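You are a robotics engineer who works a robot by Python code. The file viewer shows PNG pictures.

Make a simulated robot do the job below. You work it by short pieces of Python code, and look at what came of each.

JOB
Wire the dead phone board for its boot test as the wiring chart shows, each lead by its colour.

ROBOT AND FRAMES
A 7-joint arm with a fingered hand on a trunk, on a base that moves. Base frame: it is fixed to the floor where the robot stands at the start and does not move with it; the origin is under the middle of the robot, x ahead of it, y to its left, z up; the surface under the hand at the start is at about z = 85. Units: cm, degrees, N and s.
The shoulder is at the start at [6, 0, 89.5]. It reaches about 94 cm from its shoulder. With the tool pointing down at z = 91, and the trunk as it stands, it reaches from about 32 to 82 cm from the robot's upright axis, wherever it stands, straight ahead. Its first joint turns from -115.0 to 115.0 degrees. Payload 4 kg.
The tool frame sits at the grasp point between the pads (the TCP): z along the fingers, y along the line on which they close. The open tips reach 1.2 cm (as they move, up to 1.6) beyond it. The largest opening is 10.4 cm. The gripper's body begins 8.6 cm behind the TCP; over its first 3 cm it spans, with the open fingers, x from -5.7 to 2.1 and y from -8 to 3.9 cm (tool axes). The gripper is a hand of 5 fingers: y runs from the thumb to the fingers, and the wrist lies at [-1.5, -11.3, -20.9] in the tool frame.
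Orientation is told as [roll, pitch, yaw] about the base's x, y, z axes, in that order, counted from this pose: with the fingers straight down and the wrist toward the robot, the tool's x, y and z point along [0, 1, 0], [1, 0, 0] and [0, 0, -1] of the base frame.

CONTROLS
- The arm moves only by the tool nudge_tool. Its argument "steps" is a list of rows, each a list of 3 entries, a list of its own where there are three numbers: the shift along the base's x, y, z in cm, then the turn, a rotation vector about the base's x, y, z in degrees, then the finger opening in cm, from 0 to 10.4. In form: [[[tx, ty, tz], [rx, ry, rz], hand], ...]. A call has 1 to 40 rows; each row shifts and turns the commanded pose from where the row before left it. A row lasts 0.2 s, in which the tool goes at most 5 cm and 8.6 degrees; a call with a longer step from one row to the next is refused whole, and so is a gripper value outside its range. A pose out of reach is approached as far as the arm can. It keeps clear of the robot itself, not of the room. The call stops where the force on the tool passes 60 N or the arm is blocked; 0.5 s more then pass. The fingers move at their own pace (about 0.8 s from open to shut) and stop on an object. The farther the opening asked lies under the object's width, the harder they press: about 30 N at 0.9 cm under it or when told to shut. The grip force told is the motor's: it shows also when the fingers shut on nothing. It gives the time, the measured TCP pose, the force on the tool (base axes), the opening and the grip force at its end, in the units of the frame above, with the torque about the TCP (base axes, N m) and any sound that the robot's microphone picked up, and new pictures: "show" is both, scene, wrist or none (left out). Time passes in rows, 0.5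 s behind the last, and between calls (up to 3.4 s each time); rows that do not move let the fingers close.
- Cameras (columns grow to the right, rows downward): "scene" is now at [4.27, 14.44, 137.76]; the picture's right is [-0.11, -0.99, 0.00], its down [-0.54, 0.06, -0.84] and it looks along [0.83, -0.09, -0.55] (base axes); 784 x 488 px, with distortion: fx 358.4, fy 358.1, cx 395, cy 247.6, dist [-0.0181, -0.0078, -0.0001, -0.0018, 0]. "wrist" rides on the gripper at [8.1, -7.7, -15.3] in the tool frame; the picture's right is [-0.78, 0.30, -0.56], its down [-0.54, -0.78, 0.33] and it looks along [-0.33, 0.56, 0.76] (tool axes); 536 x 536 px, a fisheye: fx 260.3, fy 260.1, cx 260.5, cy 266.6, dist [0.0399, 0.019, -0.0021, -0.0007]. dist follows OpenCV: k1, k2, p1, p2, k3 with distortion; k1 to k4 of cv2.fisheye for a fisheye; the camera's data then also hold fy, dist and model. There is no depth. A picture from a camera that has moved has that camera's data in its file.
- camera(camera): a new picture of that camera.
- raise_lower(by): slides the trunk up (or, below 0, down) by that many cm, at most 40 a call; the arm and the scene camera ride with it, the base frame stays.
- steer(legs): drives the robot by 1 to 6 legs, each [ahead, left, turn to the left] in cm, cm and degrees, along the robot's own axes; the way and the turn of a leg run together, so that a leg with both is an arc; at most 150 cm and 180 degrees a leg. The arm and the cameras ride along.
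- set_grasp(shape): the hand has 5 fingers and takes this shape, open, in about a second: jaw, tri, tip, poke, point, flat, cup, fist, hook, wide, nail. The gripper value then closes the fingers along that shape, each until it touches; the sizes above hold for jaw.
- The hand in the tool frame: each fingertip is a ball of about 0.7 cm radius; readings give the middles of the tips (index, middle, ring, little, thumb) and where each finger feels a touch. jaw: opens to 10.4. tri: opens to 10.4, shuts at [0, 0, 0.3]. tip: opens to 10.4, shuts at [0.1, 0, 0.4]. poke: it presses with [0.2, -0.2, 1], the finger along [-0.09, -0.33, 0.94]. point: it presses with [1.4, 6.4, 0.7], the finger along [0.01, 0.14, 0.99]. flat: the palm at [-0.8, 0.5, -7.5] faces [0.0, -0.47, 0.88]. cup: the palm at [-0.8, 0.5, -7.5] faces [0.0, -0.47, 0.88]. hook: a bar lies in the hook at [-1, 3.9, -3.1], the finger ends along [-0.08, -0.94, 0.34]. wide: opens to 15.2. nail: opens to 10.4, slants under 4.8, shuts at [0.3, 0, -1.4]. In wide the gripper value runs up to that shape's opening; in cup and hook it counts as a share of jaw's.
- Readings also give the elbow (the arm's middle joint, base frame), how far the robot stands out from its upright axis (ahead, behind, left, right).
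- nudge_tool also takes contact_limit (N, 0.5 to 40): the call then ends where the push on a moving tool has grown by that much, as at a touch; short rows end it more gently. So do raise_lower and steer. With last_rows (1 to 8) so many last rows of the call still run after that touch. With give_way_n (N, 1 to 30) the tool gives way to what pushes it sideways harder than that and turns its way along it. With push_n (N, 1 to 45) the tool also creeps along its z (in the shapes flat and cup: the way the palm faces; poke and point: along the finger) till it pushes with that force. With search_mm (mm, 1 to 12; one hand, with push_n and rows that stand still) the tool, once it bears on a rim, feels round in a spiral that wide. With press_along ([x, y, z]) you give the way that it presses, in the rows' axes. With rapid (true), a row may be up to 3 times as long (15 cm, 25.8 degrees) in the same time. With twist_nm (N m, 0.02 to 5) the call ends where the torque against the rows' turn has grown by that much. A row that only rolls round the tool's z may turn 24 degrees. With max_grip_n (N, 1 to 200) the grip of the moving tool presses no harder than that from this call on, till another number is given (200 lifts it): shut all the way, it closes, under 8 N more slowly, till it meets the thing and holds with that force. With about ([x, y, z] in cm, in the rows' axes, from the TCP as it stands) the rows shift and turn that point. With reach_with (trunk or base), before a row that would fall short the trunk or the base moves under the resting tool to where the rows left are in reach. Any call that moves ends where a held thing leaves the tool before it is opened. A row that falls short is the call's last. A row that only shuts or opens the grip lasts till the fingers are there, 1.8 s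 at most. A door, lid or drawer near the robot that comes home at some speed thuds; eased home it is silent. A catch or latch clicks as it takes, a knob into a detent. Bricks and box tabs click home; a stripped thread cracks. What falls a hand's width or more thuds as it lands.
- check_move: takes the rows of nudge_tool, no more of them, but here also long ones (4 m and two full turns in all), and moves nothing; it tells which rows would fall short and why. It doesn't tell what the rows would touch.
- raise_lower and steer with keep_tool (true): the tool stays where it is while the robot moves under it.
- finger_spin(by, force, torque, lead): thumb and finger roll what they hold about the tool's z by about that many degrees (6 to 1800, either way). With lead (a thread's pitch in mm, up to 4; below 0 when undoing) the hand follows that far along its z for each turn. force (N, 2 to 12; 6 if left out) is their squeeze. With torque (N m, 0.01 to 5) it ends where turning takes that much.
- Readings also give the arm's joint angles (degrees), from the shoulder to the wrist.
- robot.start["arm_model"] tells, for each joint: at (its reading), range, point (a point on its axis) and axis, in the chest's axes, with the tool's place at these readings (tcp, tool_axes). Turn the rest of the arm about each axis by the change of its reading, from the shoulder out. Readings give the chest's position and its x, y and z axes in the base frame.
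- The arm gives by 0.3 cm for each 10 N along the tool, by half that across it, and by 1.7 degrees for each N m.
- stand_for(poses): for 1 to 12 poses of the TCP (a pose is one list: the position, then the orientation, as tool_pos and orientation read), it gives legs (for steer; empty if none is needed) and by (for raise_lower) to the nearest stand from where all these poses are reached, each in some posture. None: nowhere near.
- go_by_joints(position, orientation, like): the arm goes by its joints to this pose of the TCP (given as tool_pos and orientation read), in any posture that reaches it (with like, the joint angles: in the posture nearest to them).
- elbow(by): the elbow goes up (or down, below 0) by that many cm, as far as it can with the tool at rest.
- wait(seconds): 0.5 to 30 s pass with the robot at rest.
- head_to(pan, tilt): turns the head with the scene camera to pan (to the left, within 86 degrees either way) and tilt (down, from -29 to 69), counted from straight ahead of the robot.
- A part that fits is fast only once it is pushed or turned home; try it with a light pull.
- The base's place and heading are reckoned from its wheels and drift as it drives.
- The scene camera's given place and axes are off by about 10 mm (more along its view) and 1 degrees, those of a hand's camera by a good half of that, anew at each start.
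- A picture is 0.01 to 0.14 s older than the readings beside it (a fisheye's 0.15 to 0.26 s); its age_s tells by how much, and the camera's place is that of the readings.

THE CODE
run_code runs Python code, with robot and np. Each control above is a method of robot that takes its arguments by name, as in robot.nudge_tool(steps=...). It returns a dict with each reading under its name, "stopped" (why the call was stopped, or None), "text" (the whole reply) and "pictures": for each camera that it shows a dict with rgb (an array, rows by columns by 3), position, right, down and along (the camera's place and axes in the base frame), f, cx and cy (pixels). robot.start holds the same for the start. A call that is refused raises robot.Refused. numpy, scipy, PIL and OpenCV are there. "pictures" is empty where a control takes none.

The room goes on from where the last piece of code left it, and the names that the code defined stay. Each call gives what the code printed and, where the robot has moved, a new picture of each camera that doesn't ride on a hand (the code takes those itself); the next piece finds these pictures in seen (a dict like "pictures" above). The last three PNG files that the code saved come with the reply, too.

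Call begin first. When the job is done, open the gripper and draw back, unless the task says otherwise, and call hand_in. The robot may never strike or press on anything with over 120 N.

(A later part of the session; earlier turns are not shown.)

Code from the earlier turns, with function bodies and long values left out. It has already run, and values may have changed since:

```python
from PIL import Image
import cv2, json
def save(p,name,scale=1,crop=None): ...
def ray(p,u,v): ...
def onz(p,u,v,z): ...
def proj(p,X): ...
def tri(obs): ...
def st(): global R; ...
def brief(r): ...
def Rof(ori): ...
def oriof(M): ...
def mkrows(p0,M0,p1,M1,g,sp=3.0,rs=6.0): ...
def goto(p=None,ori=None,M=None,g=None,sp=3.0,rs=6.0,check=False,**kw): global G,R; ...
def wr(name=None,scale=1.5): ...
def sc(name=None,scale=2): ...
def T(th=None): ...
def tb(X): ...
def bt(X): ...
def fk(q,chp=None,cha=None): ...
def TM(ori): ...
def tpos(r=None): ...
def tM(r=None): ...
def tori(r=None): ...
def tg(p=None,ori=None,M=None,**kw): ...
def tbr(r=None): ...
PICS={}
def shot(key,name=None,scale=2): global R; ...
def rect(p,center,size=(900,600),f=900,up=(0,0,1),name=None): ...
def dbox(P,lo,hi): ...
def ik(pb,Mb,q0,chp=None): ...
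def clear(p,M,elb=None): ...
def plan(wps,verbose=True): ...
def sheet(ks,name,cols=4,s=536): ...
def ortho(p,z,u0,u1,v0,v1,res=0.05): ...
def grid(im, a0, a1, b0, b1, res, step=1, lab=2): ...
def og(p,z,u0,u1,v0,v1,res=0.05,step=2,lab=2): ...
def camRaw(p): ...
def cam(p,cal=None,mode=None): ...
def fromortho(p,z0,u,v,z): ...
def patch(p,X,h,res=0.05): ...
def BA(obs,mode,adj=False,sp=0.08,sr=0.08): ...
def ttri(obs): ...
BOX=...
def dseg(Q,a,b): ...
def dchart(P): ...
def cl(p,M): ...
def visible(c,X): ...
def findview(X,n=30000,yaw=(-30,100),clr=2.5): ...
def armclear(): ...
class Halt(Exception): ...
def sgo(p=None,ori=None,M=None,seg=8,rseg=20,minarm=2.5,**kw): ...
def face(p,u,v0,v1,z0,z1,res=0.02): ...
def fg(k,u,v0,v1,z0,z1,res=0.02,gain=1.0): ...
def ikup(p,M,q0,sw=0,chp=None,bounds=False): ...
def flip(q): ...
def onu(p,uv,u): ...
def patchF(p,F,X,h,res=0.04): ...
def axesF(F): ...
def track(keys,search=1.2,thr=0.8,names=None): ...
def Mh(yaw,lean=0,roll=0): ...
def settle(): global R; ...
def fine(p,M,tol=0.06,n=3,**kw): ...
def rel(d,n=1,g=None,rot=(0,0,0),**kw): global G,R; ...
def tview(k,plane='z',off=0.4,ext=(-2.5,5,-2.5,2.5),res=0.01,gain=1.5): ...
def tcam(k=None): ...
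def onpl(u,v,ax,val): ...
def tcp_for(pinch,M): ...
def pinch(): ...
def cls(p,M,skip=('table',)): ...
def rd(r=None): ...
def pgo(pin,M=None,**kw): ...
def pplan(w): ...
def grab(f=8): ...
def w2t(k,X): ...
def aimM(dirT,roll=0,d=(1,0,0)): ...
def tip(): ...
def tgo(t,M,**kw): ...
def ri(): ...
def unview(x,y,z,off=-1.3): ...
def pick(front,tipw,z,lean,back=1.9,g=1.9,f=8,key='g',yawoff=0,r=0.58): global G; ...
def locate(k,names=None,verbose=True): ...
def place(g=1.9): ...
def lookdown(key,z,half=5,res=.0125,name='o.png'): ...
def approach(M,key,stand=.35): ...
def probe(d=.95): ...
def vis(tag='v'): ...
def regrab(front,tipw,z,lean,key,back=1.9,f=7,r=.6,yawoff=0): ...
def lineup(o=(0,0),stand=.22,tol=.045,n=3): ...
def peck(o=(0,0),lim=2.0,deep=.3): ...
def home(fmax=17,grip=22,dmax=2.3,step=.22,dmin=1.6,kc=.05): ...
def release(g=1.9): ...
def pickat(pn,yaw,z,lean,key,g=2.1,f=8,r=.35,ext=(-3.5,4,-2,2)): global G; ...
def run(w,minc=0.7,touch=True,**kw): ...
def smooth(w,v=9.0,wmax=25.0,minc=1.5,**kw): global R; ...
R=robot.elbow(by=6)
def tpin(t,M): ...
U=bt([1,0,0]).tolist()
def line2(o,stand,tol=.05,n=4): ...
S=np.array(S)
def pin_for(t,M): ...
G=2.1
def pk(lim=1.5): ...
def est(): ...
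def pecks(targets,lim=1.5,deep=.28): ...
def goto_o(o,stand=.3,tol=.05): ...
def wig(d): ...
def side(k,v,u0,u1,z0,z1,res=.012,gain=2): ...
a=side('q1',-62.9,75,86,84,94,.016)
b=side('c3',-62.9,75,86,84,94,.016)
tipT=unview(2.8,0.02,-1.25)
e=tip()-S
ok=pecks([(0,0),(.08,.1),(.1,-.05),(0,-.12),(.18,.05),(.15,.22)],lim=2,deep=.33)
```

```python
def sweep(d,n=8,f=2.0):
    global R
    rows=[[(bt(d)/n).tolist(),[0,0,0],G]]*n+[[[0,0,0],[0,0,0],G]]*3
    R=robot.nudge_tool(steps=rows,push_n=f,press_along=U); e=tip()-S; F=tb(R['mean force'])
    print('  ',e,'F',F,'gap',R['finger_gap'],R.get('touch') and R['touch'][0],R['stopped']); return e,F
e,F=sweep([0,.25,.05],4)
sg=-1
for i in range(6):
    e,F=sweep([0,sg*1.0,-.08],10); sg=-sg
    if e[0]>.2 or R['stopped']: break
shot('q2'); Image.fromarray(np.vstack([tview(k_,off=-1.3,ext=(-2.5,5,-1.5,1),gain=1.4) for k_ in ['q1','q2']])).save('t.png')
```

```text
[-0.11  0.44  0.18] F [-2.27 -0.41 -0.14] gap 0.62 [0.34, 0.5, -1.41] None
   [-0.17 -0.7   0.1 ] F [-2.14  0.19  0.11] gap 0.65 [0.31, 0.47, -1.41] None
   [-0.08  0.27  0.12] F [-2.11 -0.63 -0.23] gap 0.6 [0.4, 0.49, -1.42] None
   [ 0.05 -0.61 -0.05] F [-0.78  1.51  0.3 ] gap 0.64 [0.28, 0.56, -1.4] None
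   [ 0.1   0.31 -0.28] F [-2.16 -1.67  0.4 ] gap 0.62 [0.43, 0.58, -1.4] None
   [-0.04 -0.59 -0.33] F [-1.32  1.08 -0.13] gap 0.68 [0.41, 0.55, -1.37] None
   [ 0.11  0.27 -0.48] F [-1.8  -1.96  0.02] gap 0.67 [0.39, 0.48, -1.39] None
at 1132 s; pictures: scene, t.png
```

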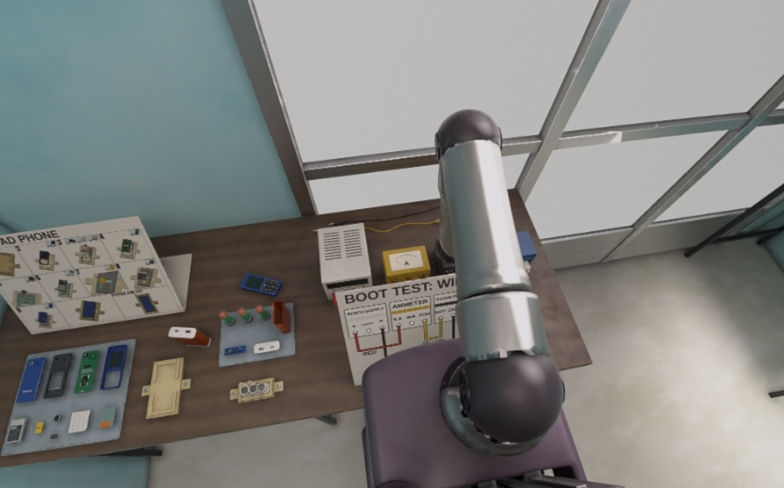

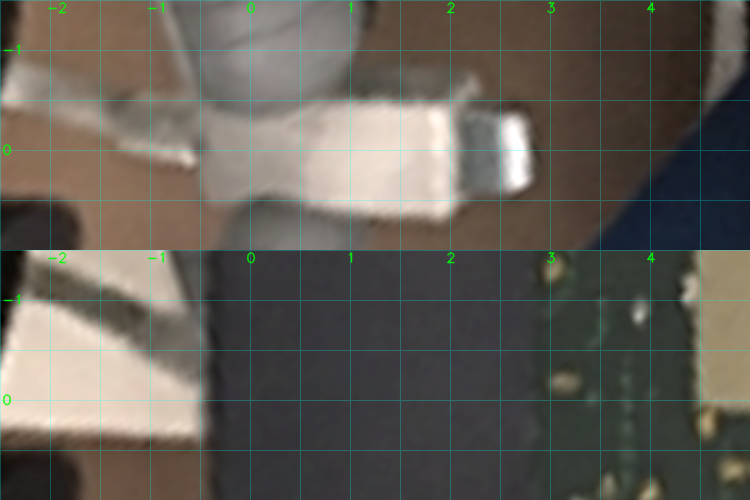

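```python
e=tip()-S
e,F=sweep([0,-.22-e[1],-.12-e[2]],8,f=2.5)
e,F=sweep([0,np.clip(F[1]*.2,-.1,.1),0],4,f=3.5)
e,F=sweep([0,np.clip(F[1]*.2,-.1,.1),0],4,f=5)
shot('q3'); Image.fromarray(np.vstack([tview(k_,off=-1.3,ext=(-2.5,5,-1.5,1),gain=1.4) for k_ in ['q1','q3']])).save('t.png')
```

```text
[ 0.15 -0.12 -0.11] F [-2.23 -1.26 -0.07] gap 0.67 [0.42, 0.53, -1.44] None
   [ 0.2  -0.25  0.04] F [-3.31 -0.67 -0.29] gap 0.67 [0.44, 0.54, -1.43] None
   [-0.01 -0.25  0.01] F [-4.32 -0.62  0.13] gap 0.64 [0.34, 0.42, -1.49] None
at 1138 s; pictures: scene, t.png
```

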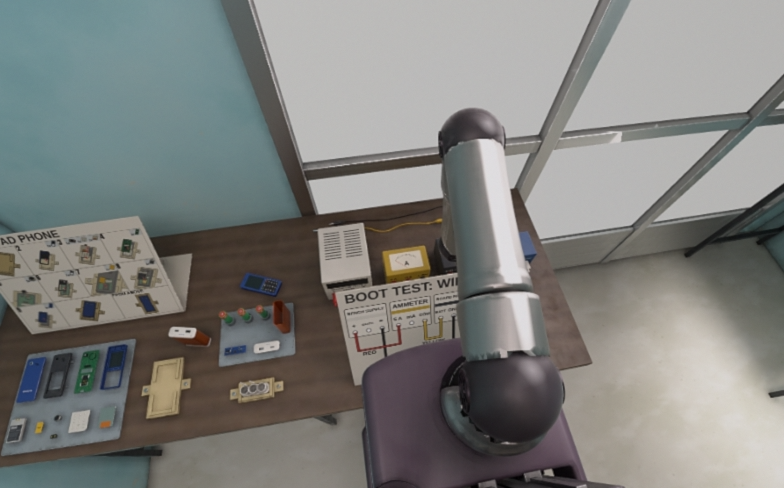

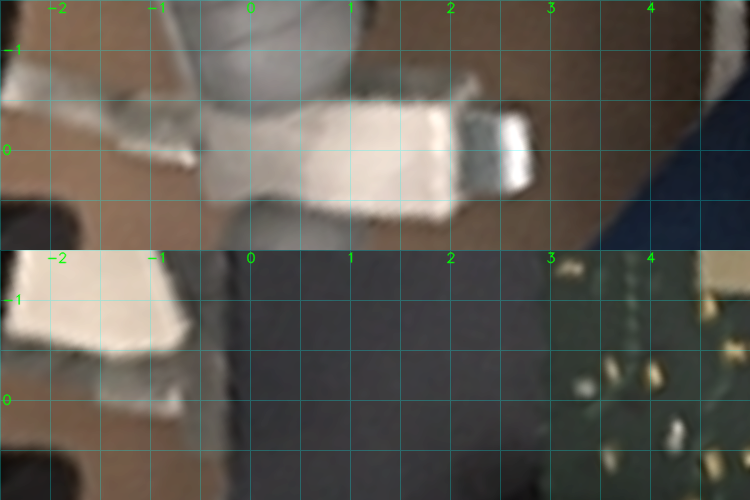

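```python
rel([0,0,0],3,max_grip_n=16); ri()
ks=[]
for i in range(5):
    F=tb(R['mean force']); lat=np.clip(F[1:]*.06,-.08,.08); lat[np.abs(F[1:])<.6]=0
    rel([.13,*lat],2); rel([0,0,0],3); F=tb(R['mean force']); snd=[(k,v) for k,v in R.items() if 'sound' in k or 'hear' in k]; e,k=est(); ks.append(k)
    print(e,'F',F,'gap',R['finger_gap'],R.get('touch'),snd)
    if F[0]<-10: break
Image.fromarray(np.vstack([tview(k_,off=-1.3,ext=(-2.5,5,-1.2,.8),gain=1.4) for k_ in ['q3']+ks])).save('t.png')
```

```text
tip-S [-0.   -0.21 -0.  ] F [-4.86 -0.57  0.14] gap 0.62 grip 16.3 touch [[0.39, 0.48, -1.33], None, None, None, [0.28, -0.83, -1.54]] | None []
[ 0.35 -0.22 -0.05] F [-6.84 -0.33  0.63] gap 0.63 [[0.37, 0.5, -1.4], None, None, None, [0.25, -0.82, -1.57]] []
[ 0.42 -0.29 -0.06] F [-7.57 -0.18  0.52] gap 0.62 [[0.25, 0.49, -1.36], None, None, None, [0.14, -0.72, -1.54]] []
[ 0.46 -0.29 -0.04] F [-8.34  0.23  0.81] gap 0.62 [[0.3, 0.47, -1.4], None, None, None, [0.15, -0.69, -1.52]] []
[ 0.5  -0.25  0.02] F [-10.74  -1.03   1.02] gap 0.62 [[0.29, 0.48, -1.4], None, None, None, [0.1, -0.66, -1.49]] []
at 1146 s; pictures: scene, t.png
```

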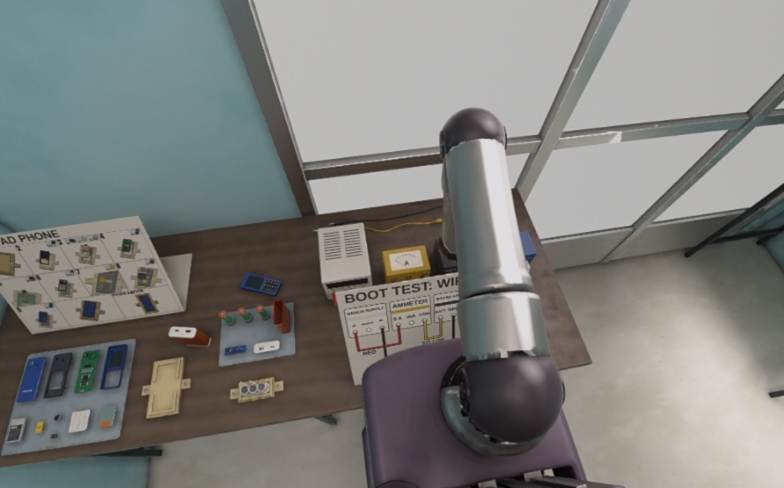

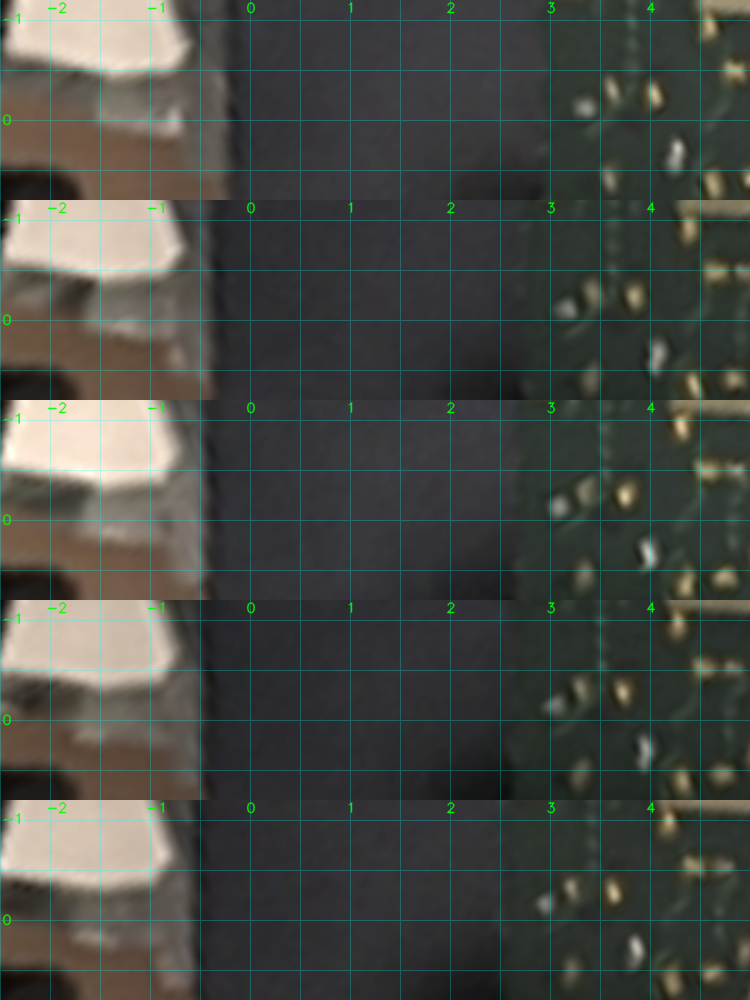

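```python
def turn(rv,n=3,d=(0,0,0),pt=None):
    global R
    pt=tM()@(tipT if pt is None else pt)
    rows=[[(bt(d)/n).tolist(),(bt(rv)/n).tolist(),G]]*n+[[[0,0,0],[0,0,0],G]]*3
    R=robot.nudge_tool(steps=rows,about=bt(pt).tolist()); F=tb(R['mean force'])
    print('  rot',rv,tori(),'tip',tip()-S,'F',F,'T',tb(R['torque']),'gap',R['finger_gap'],[(k,v) for k,v in R.items() if 'sound' in k or 'hear' in k]); return F
rel([-.15,0,0],2); rel([0,0,0],3); ri()
ks=[]
for i in range(3):
    F=turn([-2.5,0,0]); e,k=est(); ks.append(k); print(e)
Image.fromarray(np.vstack([tview(k_,off=-1.3,ext=(-2.5,5,-1.2,.8),gain=1.4) for k_ in ['q3']+ks])).save('t.png')
```

```text
tip-S [ 0.43 -0.27  0.03] F [-9.39  0.7   0.85] gap 0.54 grip 15.9 touch [[0.17, 0.54, -1.36], None, None, None, [0.31, -0.67, -1.53]] | None []
  rot [-2.5, 0, 0] [ -6.4  -2.4 -90.8] tip [ 0.41 -0.3   0.09] F [-8.42  0.4   0.35] T [-0.01 -0.08  0.02] gap 0.54 []
[ 0.46 -0.27  0.1 ]
  rot [-2.5, 0, 0] [ -6.1  -5.1 -90.9] tip [ 0.39 -0.11  0.05] F [-7.85 -0.2   0.82] T [ 0.01 -0.11  0.04] gap 0.59 []
[ 0.43 -0.12  0.03]
  rot [-2.5, 0, 0] [ -6.3  -7.4 -91. ] tip [ 0.44 -0.23 -0.05] F [-8.55  0.54  0.29] T [-0.02 -0.11  0.  ] gap 0.59 []
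[ 0.46 -0.23 -0.06]
at 1153 s; pictures: scene, t.png
```

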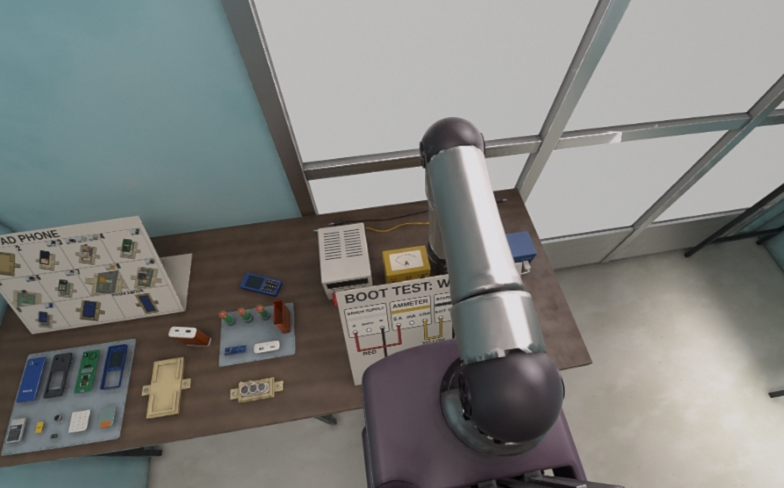

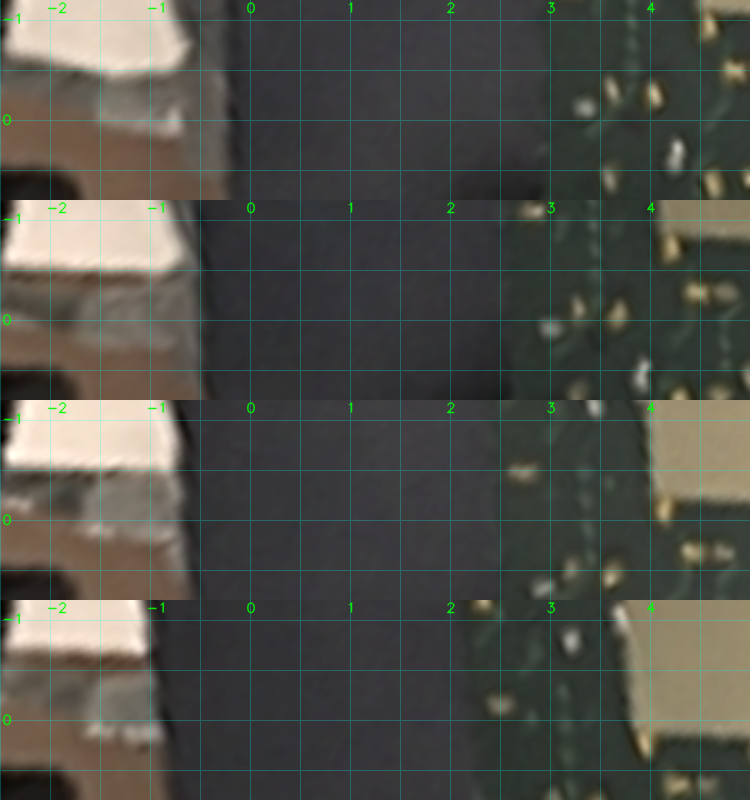

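```python
F=turn([3.5,0,0])
rel([0,0,0],3,max_grip_n=20); ri()
ks=[]
for i in range(6):
    F=tb(R['mean force']); lat=np.clip(F[1:]*.05,-.08,.08); lat[np.abs(F[1:])<.7]=0
    rel([.14,*lat],2); snd=[(k,v) for k,v in R.items() if 'sound' in k or 'hear' in k]; rel([0,0,0],3); F=tb(R['mean force']); snd+=[(k,v) for k,v in R.items() if 'sound' in k or 'hear' in k]; e,k=est(); ks.append(k)
    print(e,'F',F,'gap',R['finger_gap'],R.get('touch'),snd)
    if F[0]<-14 or R['finger_gap']<.3: break
Image.fromarray(np.vstack([tview(k_,off=-1.3,ext=(-2.5,5,-1.2,.8),gain=1.4) for k_ in ks])).save('t.png')
```

```text
rot [3.5, 0, 0] [ -6.3  -4.1 -90.9] tip [ 0.44 -0.23 -0.08] F [-6.81  1.04  0.54] T [-0.   -0.12  0.06] gap 0.59 []
  tip-S [ 0.43 -0.3  -0.07] F [-6.84  0.61  0.53] gap 0.52 grip 20.1 touch [[0.43, 0.54, -1.44], None, None, None, [0.31, -0.64, -1.54]] | None []
[ 0.51 -0.31 -0.07] F [-8.19 -0.67  0.88] gap 0.52 [[0.37, 0.54, -1.38], None, None, None, [0.23, -0.74, -1.53]] []
[ 0.51 -0.24 -0.08] F [-10.05  -0.81   0.75] gap 0.52 [[0.37, 0.55, -1.42], None, None, None, [0.33, -0.7, -1.45]] []
[ 0.76 -0.22 -0.02] F [-9.58 -0.39 -0.3 ] gap 0.52 [[0.42, 0.58, -1.43], None, None, None, [0.33, -0.72, -1.49]] [('heard', 'snap')]
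[ 0.81 -0.23 -0.11] F [-11.99   0.57   0.34] gap 0.52 [[0.36, 0.49, -1.45], None, None, None, [0.28, -0.73, -1.51]] []
[ 0.8  -0.22 -0.16] F [-13.37   1.43   0.76] gap 0.52 [[0.45, 0.54, -1.43], None, None, None, [0.34, -0.66, -1.46]] []
[ 0.84 -0.2  -0.11] F [-14.98   0.32  -0.07] gap 0.51 [[0.41, 0.49, -1.32], None, None, None, [0.39, -0.72, -1.33]] []
at 1166 s; pictures: scene, t.png
```

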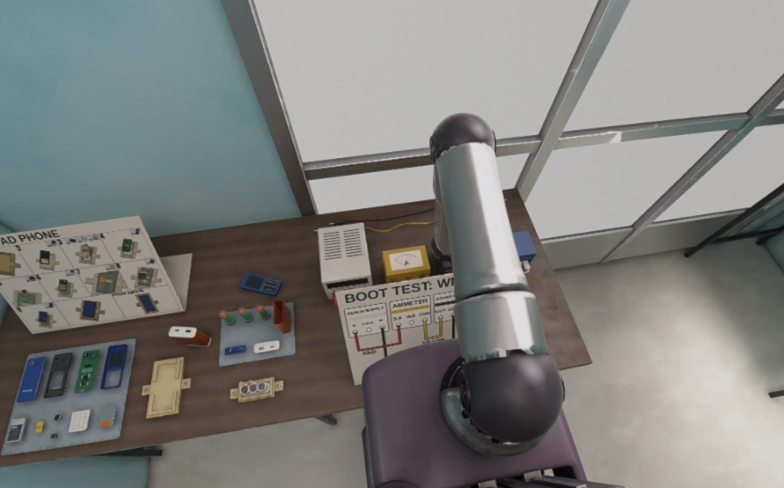

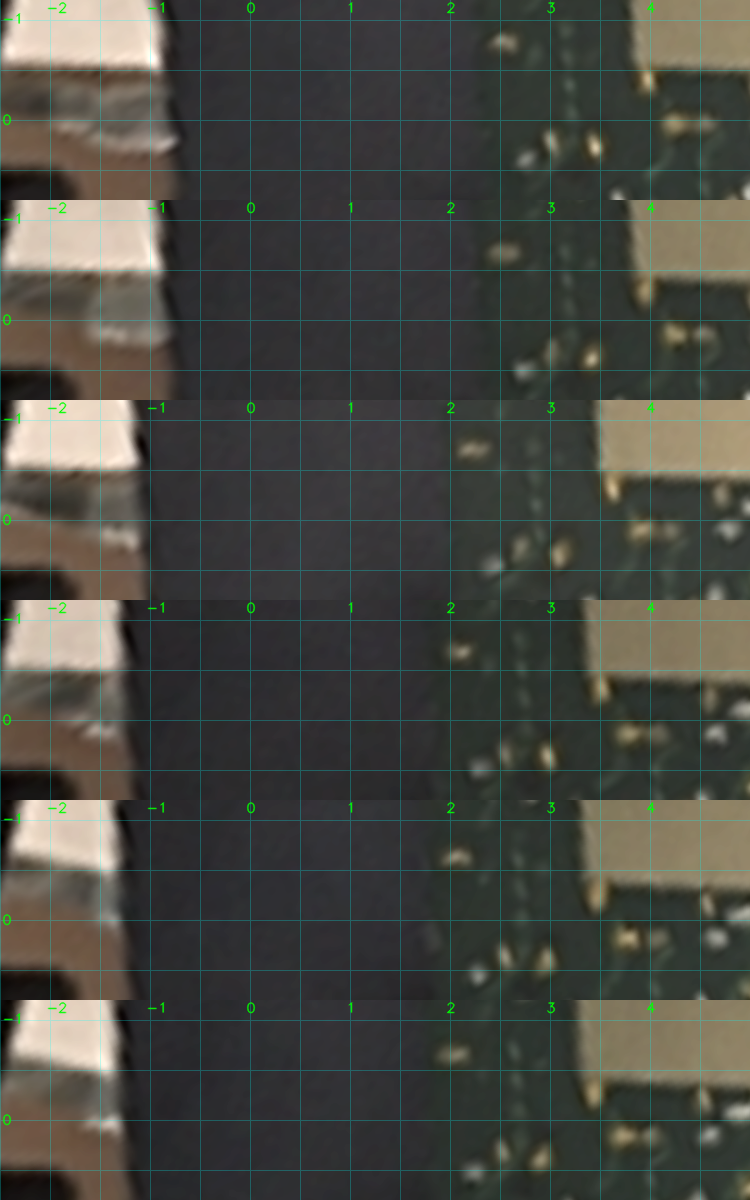

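```python
release(g=2.0)
rel([-.3,0,3],5,contact_limit=3); ri()
M=Mh(-90,7,0)
run([([73.3,-58,96],M),([71.5,-65,100],M),([65,-70.5,101],M)],minc=1.0,minarm=1.5)
shot('c8'); locate('c8'); save(PICS['c8'],'w.png',2)
Image.fromarray(og(cam(PICS['c8']),88.95,70,79,-73,-52,0.015,1,1)).save('o.png')
```

```text
tip-S [ 0.66 -0.17 -0.01] F [-10.53  -2.33  -0.72] gap 0.51 grip 20.2 touch [[0.36, 0.61, -1.27], None, None, None, [0.4, -0.7, -1.32]] | None []
  tip-S [ 0.49 -0.23  0.02] F [-4.34 -2.36 -1.89] gap 0.52 grip 20.2 touch [[0.44, 0.49, -1.27], None, None, None, [0.55, -0.67, -1.5]] | None []
  tip-S [ 0.46 -0.25  0.04] F [-2.78 -0.16 -1.93] gap 0.52 grip 20.0 touch [[0.41, 0.49, -1.27], None, None, None, [0.43, -0.68, -1.48]] | None []
  tip-S [ 0.45 -0.24 -0.07] F [ 0.45  0.76 -2.48] gap 0.52 grip 19.8 touch [[0.28, 0.48, -1.32], None, None, None, [0.55, -0.66, -1.52]] | None []
  tip-S [ 0.51 -0.19  0.11] F [ 0.22  0.21 -0.57] gap 2.0 grip 0.0 touch None | None []
  tip-S [ 0.26 -0.22  0.36] F [-0.31  0.72  0.  ] gap 2.0 grip 0.1 touch None | None []
  tip-S [-0.1  -0.29  3.28] F [0.74 0.41 0.  ] gap 2.0 grip 0.0 touch None | None []
[ 72.8 -58.1  94.6] [ -7.   0. -90.] clear (2.3, 'fix') ikerr 0.0 q [  8.  70.  -6. 104.  96. -33. -21.]
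[ 71.  -65.1  98.6] [ -7.   0. -90.] clear (2.1, 'chart') ikerr 0.0 q [ 15.  64. -11. 107.  92. -27. -27.]
[ 64.5 -70.6  99.6] [ -7.   0. -90.] clear (1.2, 'chart') ikerr 0.0 q [ 26.  62. -13. 113.  68. -25. -13.]
   at [ 73.34 -57.96  96.15] q [8.1, 69.6, -6.3, 104.8, 96.7, -31.4, -21.4] arm (6.4, 'chart') gap 2.0
   at [ 71.58 -65.1   99.83] q [15.3, 64.2, -10.7, 106.7, 93.5, -27.4, -28.3] arm (8.4, 'chart') gap 2.0
   at [ 64.96 -70.46 101.01] q [23.2, 62.6, -15.9, 113.0, 67.8, -22.6, -10.7] arm (8.1, 'chart') gap 2.0
  loc c8 2 adj [ 0.04 -0.01 -0.  ] [-0.02 -0.01  0.07] res 0.05
at 1184 s; pictures: scene, w.png, o.png
```

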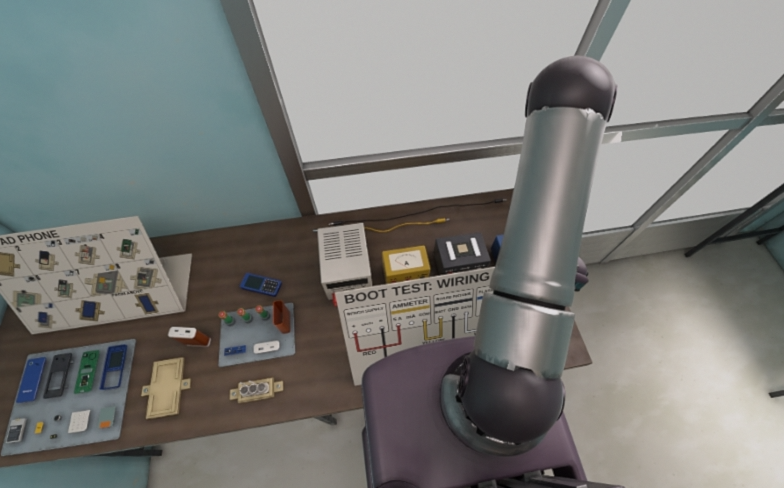

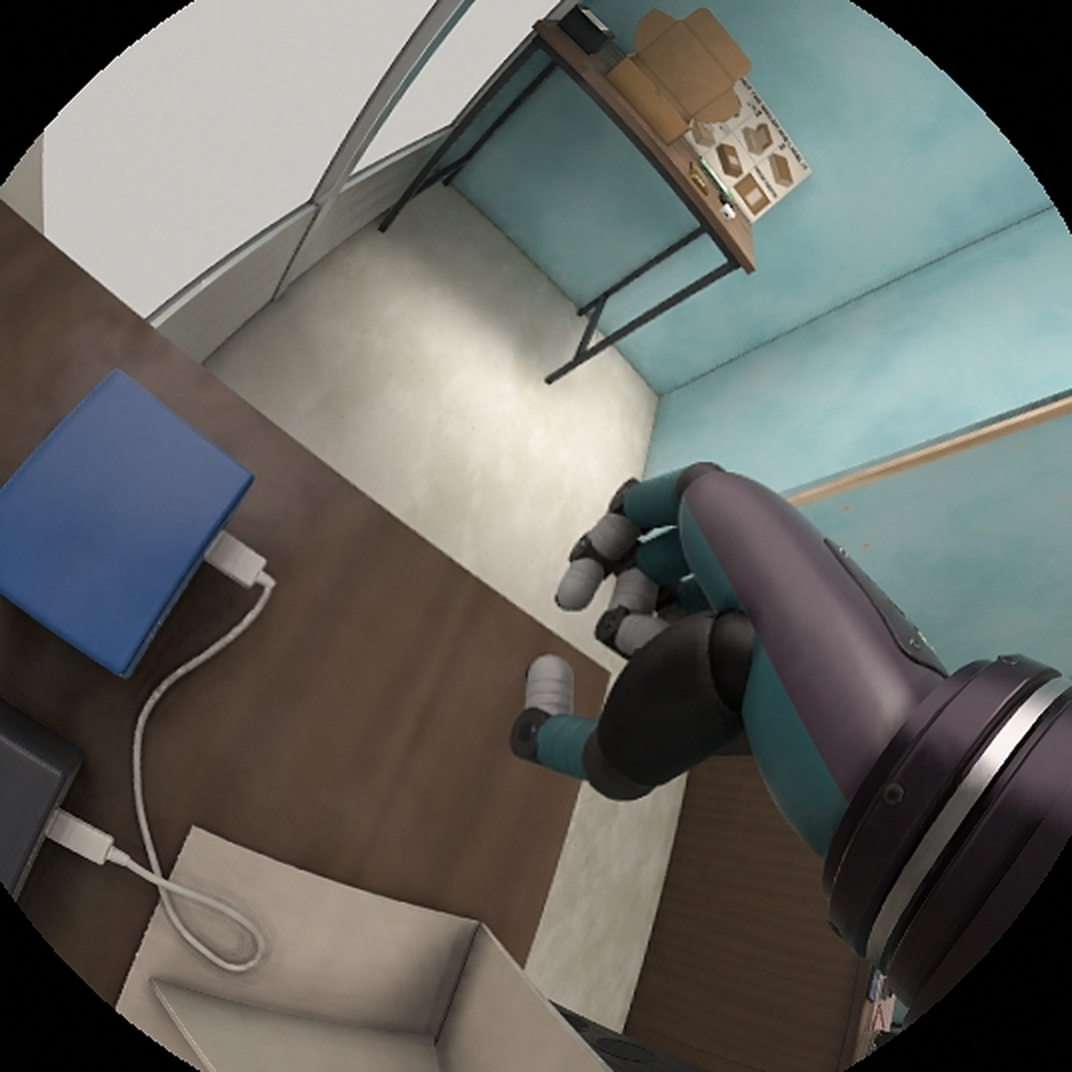

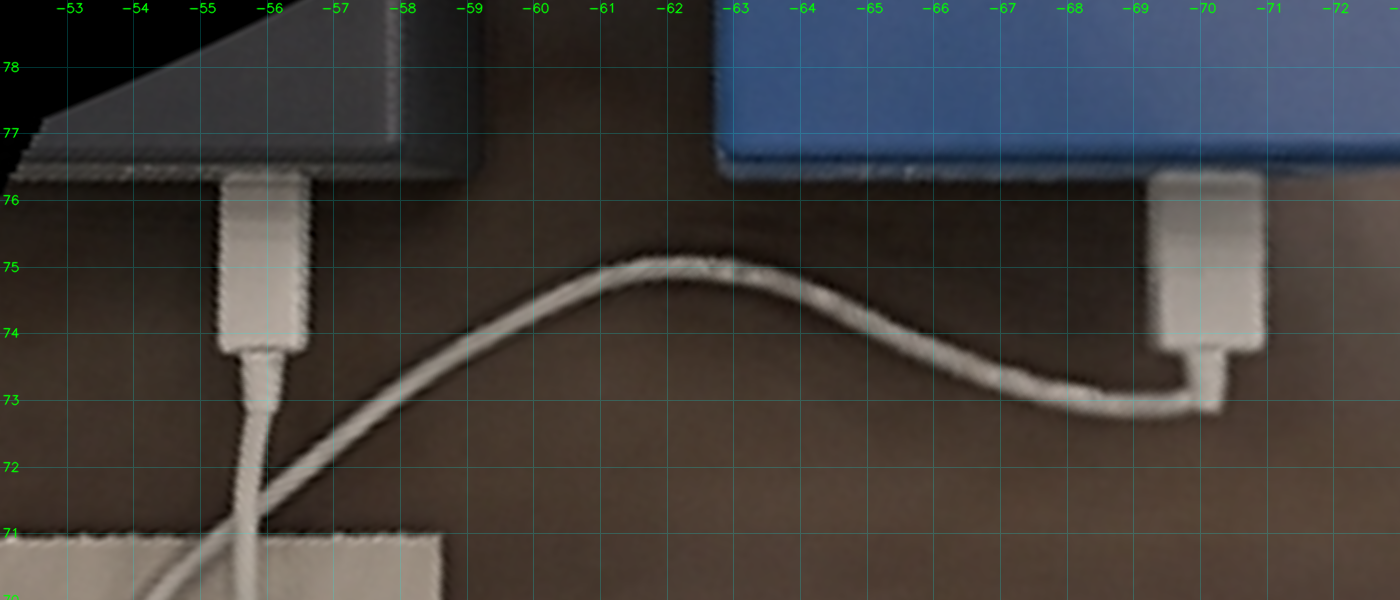

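```python
BOX['usbA']=(np.array([72.8,-71,88.2]),np.array([76.4,-69.3,89.1])) if isinstance(BOX['fl'][0],np.ndarray) else BOX['fl']
print(BOX)
w=[([75,-68,105],Mh(-80,6,10)),([88,-62,108],Mh(-40,0,12)),([96,-52,108],Mh(0,0,12))]
pplan(w)
```

```text
{'sup': ([75.3, -24.3, 85], [92.2, -11.4, 97.4]), 'amm': ([76.4, -40.7, 85], [84.5, -28.3, 93.2]), 'fix': ([76.4, -58.7, 85], [86.3, -44.8, 93.2]), 'fl': ([76.4, -72.6, 85], [84.3, -62.9, 92.5]), 'win': ([106.5, -200, 0], [120, 200, 300]), 'pb': ([61, -4, 85], [79, 26, 94.5]), 'kp': ([79, 27, 85], [99, 72, 112]), 'table': ([45, -79.3, 80], [106, 85, 85.4]), 'usbA': ([76.4, -72.6, 85], [84.3, -62.9, 92.5])}
[ 74.59 -68.42 103.63] [ -6. -10. -80.] clear (2.7, 'chart') ikerr 0.0 q [ 11.  60. -15. 108.  78. -31. -20.]
[ 88.09 -62.51 106.6 ] [  0. -12. -40.] clear (6.8, 'chart') ikerr 0.0 q [ 22.  56.  -1. 106.  24. -31.  -9.]
[ 96.4  -52.33 106.6 ] [  0. -12.   0.] clear (5.4, 'win') ikerr 0.0 q [ 35.  62.  20.  95. -21. -19. -11.]
at 1184 s; pictures: none, as the robot has not moved
```

```python
BOX['usbA']=([72.8,-71,88.2],[76.4,-69.3,89.1]); BOX['usbC']=([72.8,-56.6,88.3],[76.4,-55.3,89.0])
BOX['red+']=([71.7,-14.3,88.5],[75.3,-13.0,89.7]); BOX['red5']=([72.8,-31.2,88.05],[76.4,-30,89.25])
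w=[([75,-68,105],Mh(-80,6,10)),([88,-62,108],Mh(-40,0,15)),([96,-52,108],Mh(-15,0,20))]
run(w,minc=1.5,touch=False)
shot('y0'); locate('y0'); save(PICS['y0'],'w.png',2)
Image.fromarray(og(cam(PICS['y0']),85.4,82,107,-80,-8,0.05,1,1)).save('o.png')
```

```text
[ 74.59 -68.42 103.63] [ -6. -10. -80.] clear (2.7, 'chart') ikerr 0.0 q [ 11.  60. -15. 108.  78. -31. -20.]
[ 88.15 -62.56 106.63] [  0. -15. -40.] clear (6.7, 'chart') ikerr 0.0 q [ 20.  57.  -2. 107.  22. -36.  -6.]
[ 96.48 -52.47 106.67] [  0. -20. -15.] clear (6.0, 'win') ikerr 0.0 q [ 19.  61.   5. 100.   1. -38.  -6.]
   at [ 74.99 -67.95 104.76] q [10.3, 60.6, -16.2, 108.4, 78.3, -30.3, -19.9] arm (10.9, 'chart') gap 2.0
   at [ 88.18 -62.14 107.88] q [18.6, 57.2, -5.1, 106.5, 19.8, -35.3, -1.9] arm (13.1, 'chart') gap 2.0
   at [ 95.84 -52.24 108.09] q [17.5, 60.2, 2.2, 101.0, -0.8, -38.0, -2.1] arm (14.1, 'chart') gap 2.0
  loc y0 2 adj [ 0.04  0.01 -0.04] [ 0.02 -0.04  0.01] res 0.08
at 1193 s; pictures: scene, w.png, o.png
```

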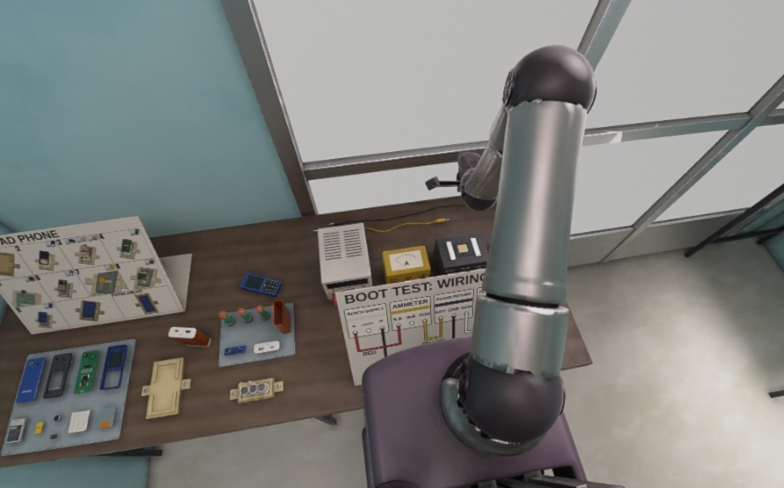

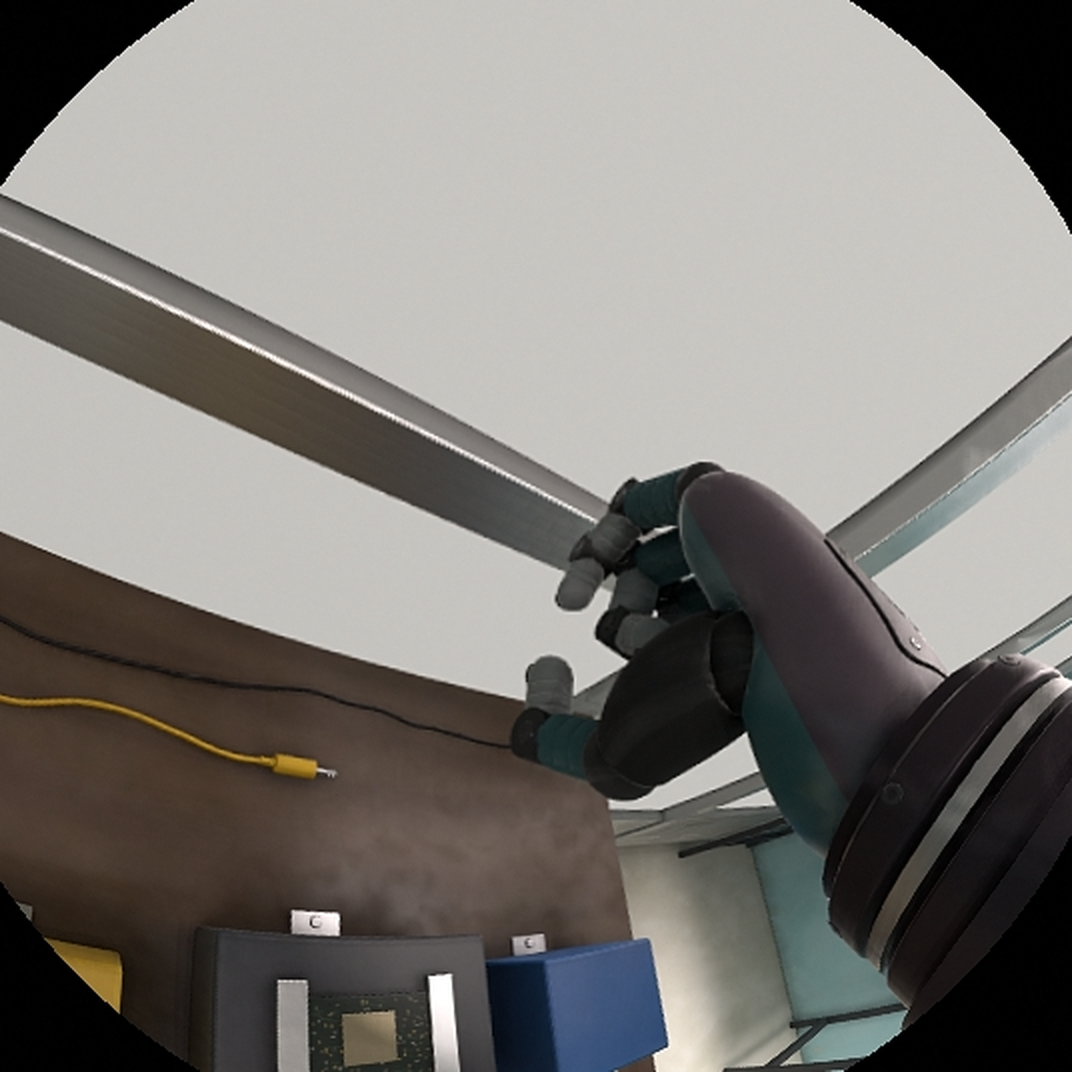

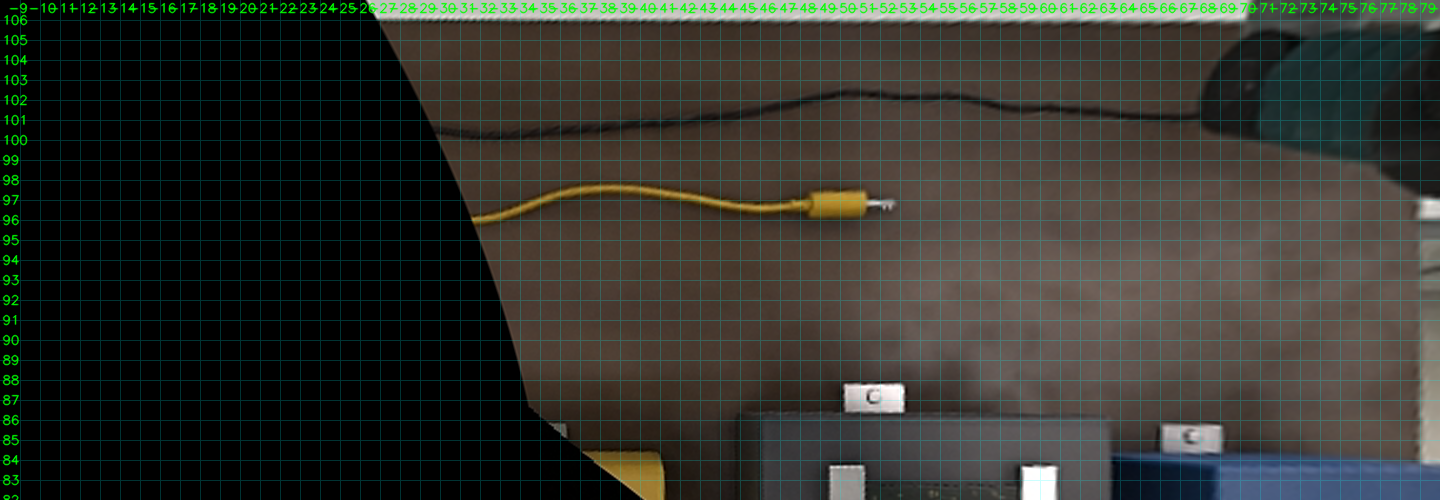

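```python
print(R['chest position'])
q0=np.array([35,85,10,60,-15,-20,0.])
for dz in (0,-5,-8,-11):
  for yaw,lean,roll in ((0,0,0),(0,0,6),(0,-6,0)):
    M_=Mh(yaw,lean,roll); pt=tcp_for([101.6,-70.5,85.7],M_); chp=np.array(R['chest position'])+[0,0,dz]
    q,e=ikup(pt,M_,q0,chp=chp); print(dz,yaw,lean,roll,q.round(0),round(e,2),tb(fk(q,chp)[2][3]).round(0),cls(pt,M_))
```

```text
[41.78, -27.08, 138.25]
0 0 0 0 [  33.  118.   -9.   -0. -136.  -35.  122.] 0.43 [ 64. -55. 122.] {'win': -0.7}
0 0 0 6 [  34.  114.   -0.   11. -125.  -28.  102.] 0.0 [ 65. -56. 124.] {'win': -0.4}
0 0 -6 0 [ 34. 118.  79.   0. -39.  39. -59.] 1.42 [ 64. -56. 122.] {'win': -0.7}
-5 0 0 0 [ 33. 101.  -0.  25.  45.  28. -69.] 0.0 [ 67. -57. 126.] {'win': -0.7}
-5 0 0 6 [  34.  100.   -0.   32. -114.  -25.   89.] 0.0 [ 67. -57. 127.] {'win': -0.4}
-5 0 -6 0 [ 34. 107.  -0.  14.  43.  38. -63.] 0.0 [ 66. -57. 123.] {'win': -0.7}
-8 0 0 0 [ 33.  95.  -0.  33.  47.  27. -71.] 0.0 [ 68. -57. 127.] {'win': -0.7}
-8 0 0 6 [  34.   94.   -0.   38. -112.  -25.   87.] 0.0 [ 67. -58. 128.] {'win': -0.4}
-8 0 -6 0 [ 34.  99.  -0.  25.  46.  35. -67.] 0.0 [ 67. -58. 125.] {'win': -0.7}
-11 0 0 0 [ 33.  90.  -0.  39.  47.  27. -72.] 0.0 [ 68. -57. 127.] {'win': -0.7}
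-11 0 0 6 [  34.   89.   -0.   44. -111.  -25.   87.] 0.0 [ 67. -58. 128.] {'win': -0.4}
-11 0 -6 0 [ 34.  93.  -0.  32.  47.  35. -68.] 0.0 [ 67. -58. 125.] {'win': -0.7}
at 1193 s; pictures: none, as the robot has not moved
```

```python
a=og(cam(PICS['c8']),0,90,135,-260,-90,0.15,10,10); b=og(cam(PICS['u4']),0,90,135,-260,-90,0.15,10,10); c=og(cam(PICS['y0']),0,90,135,-260,-90,0.15,10,10)
Image.fromarray(np.vstack([a,b,c])).save('o.png')
# heights of the transom's edges, for trial planes
ims=[np.clip(face(cam(PICS[k]),u,-90,-30,80,125,0.1),0,255) for u in (107,110) for k in ('y0',)]
Image.fromarray(np.hstack([grid(i,80,125,-90,-30,0.1,5,5) for i in ims])).save('f.png')
print(tb(cam(PICS['y0'])['position']))
```

```text
[ 86.58 -40.38 118.65]
at 1193 s; pictures: o.png, f.png
```

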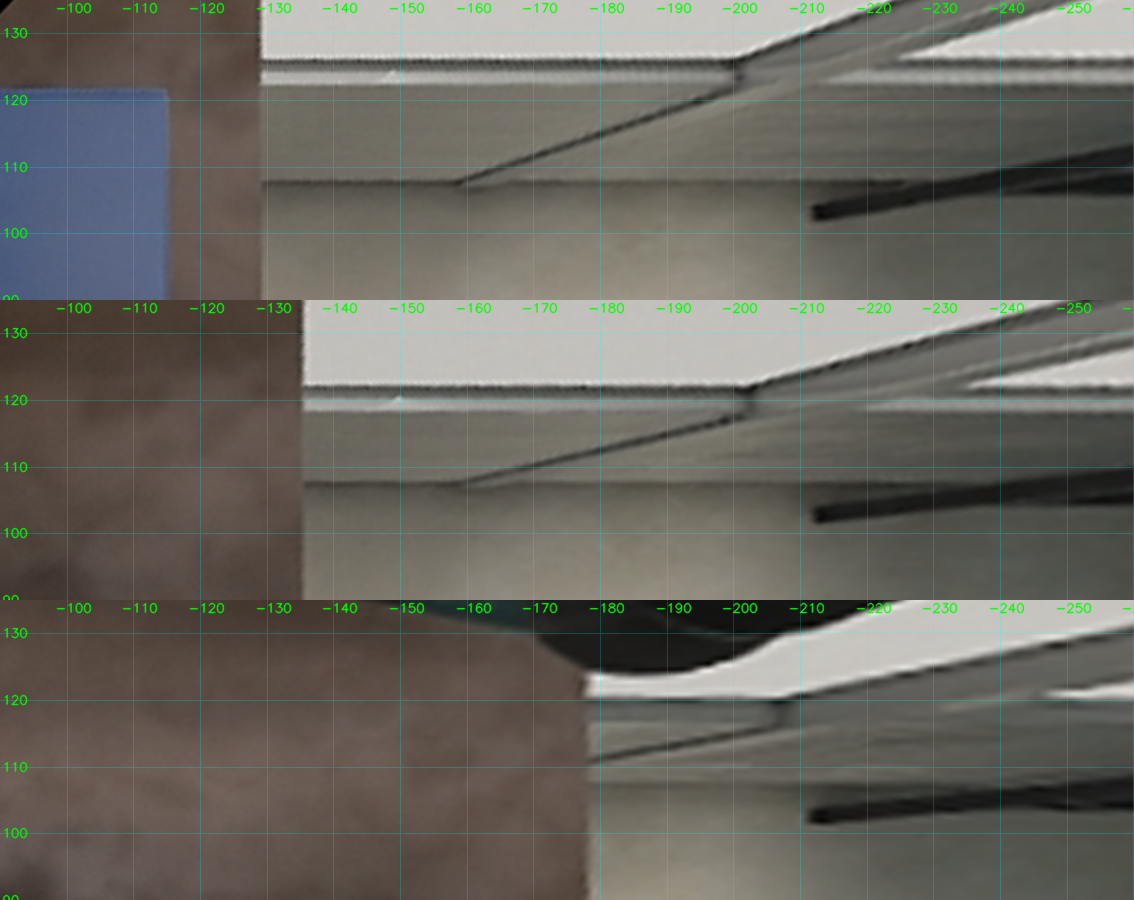

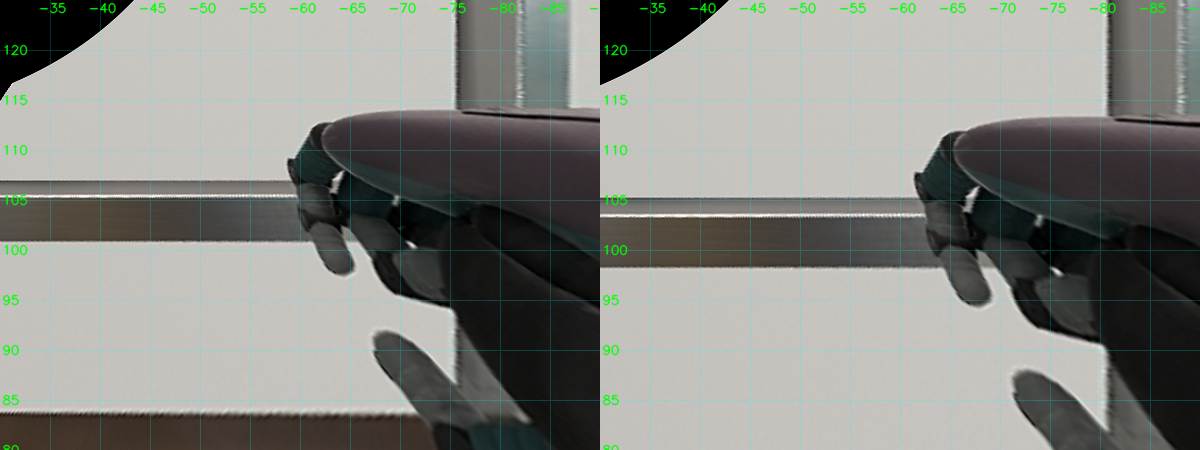

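```python
BOX['win']=([107.6,-200,0],[120,200,300])
R=robot.raise_lower(by=-9,keep_tool=True); print(R['stopped'],R['chest position'],pinch(),tori(),R['joint angles'],armclear())
M=Mh(0,0,2); G=1.9
run([([97,-62,103],Mh(-5,0,14)),([99.5,-70.3,96],Mh(0,0,6)),([100,-70.3,90.5],M)],minc=1.0)
lookdown('k0',85.6); save(PICS['k0'],'w.png',2)
```

```text
None [41.84, -26.97, 129.53] [ 95.73 -52.16 108.13] [  0.  -19.8 -15.3] [18.3, 46.6, 3.2, 105.7, 0.1, -29.2, -2.8] (13.7, 'chart')
[ 97.42 -62.37 101.62] [ -0. -14.  -5.] clear (5.7, 'win') ikerr 0.0 q [ 47.  61.  25.  88. -37. -12.   1.]
[ 99.75 -70.63  94.57] [ 0. -6.  0.] clear (2.8, 'win') ikerr 0.0 q [ 59.  86.  51.  60. -46.  18. -24.]
[100.15 -70.63  89.05] [ 0. -2.  0.] clear (2.1, 'win') ikerr 0.0 q [ 54.  93.  51.  50. -46.  22. -26.]
   at [ 97.02 -62.   103.01] q [46.1, 61.1, 23.6, 88.0, -40.4, -13.0, 4.9] arm (12.8, 'chart') gap 2.0
   at [ 99.34 -70.3   95.82] q [60.8, 87.6, 56.2, 60.5, -55.6, 20.2, -18.5] arm (11.9, 'chart') gap 2.0
   at [100.   -70.39  90.72] q [56.3, 93.9, 55.9, 51.1, -54.3, 23.3, -22.1] arm (8.9, 'chart') gap 2.0
at 1208 s; pictures: scene, o.png, w.png
```

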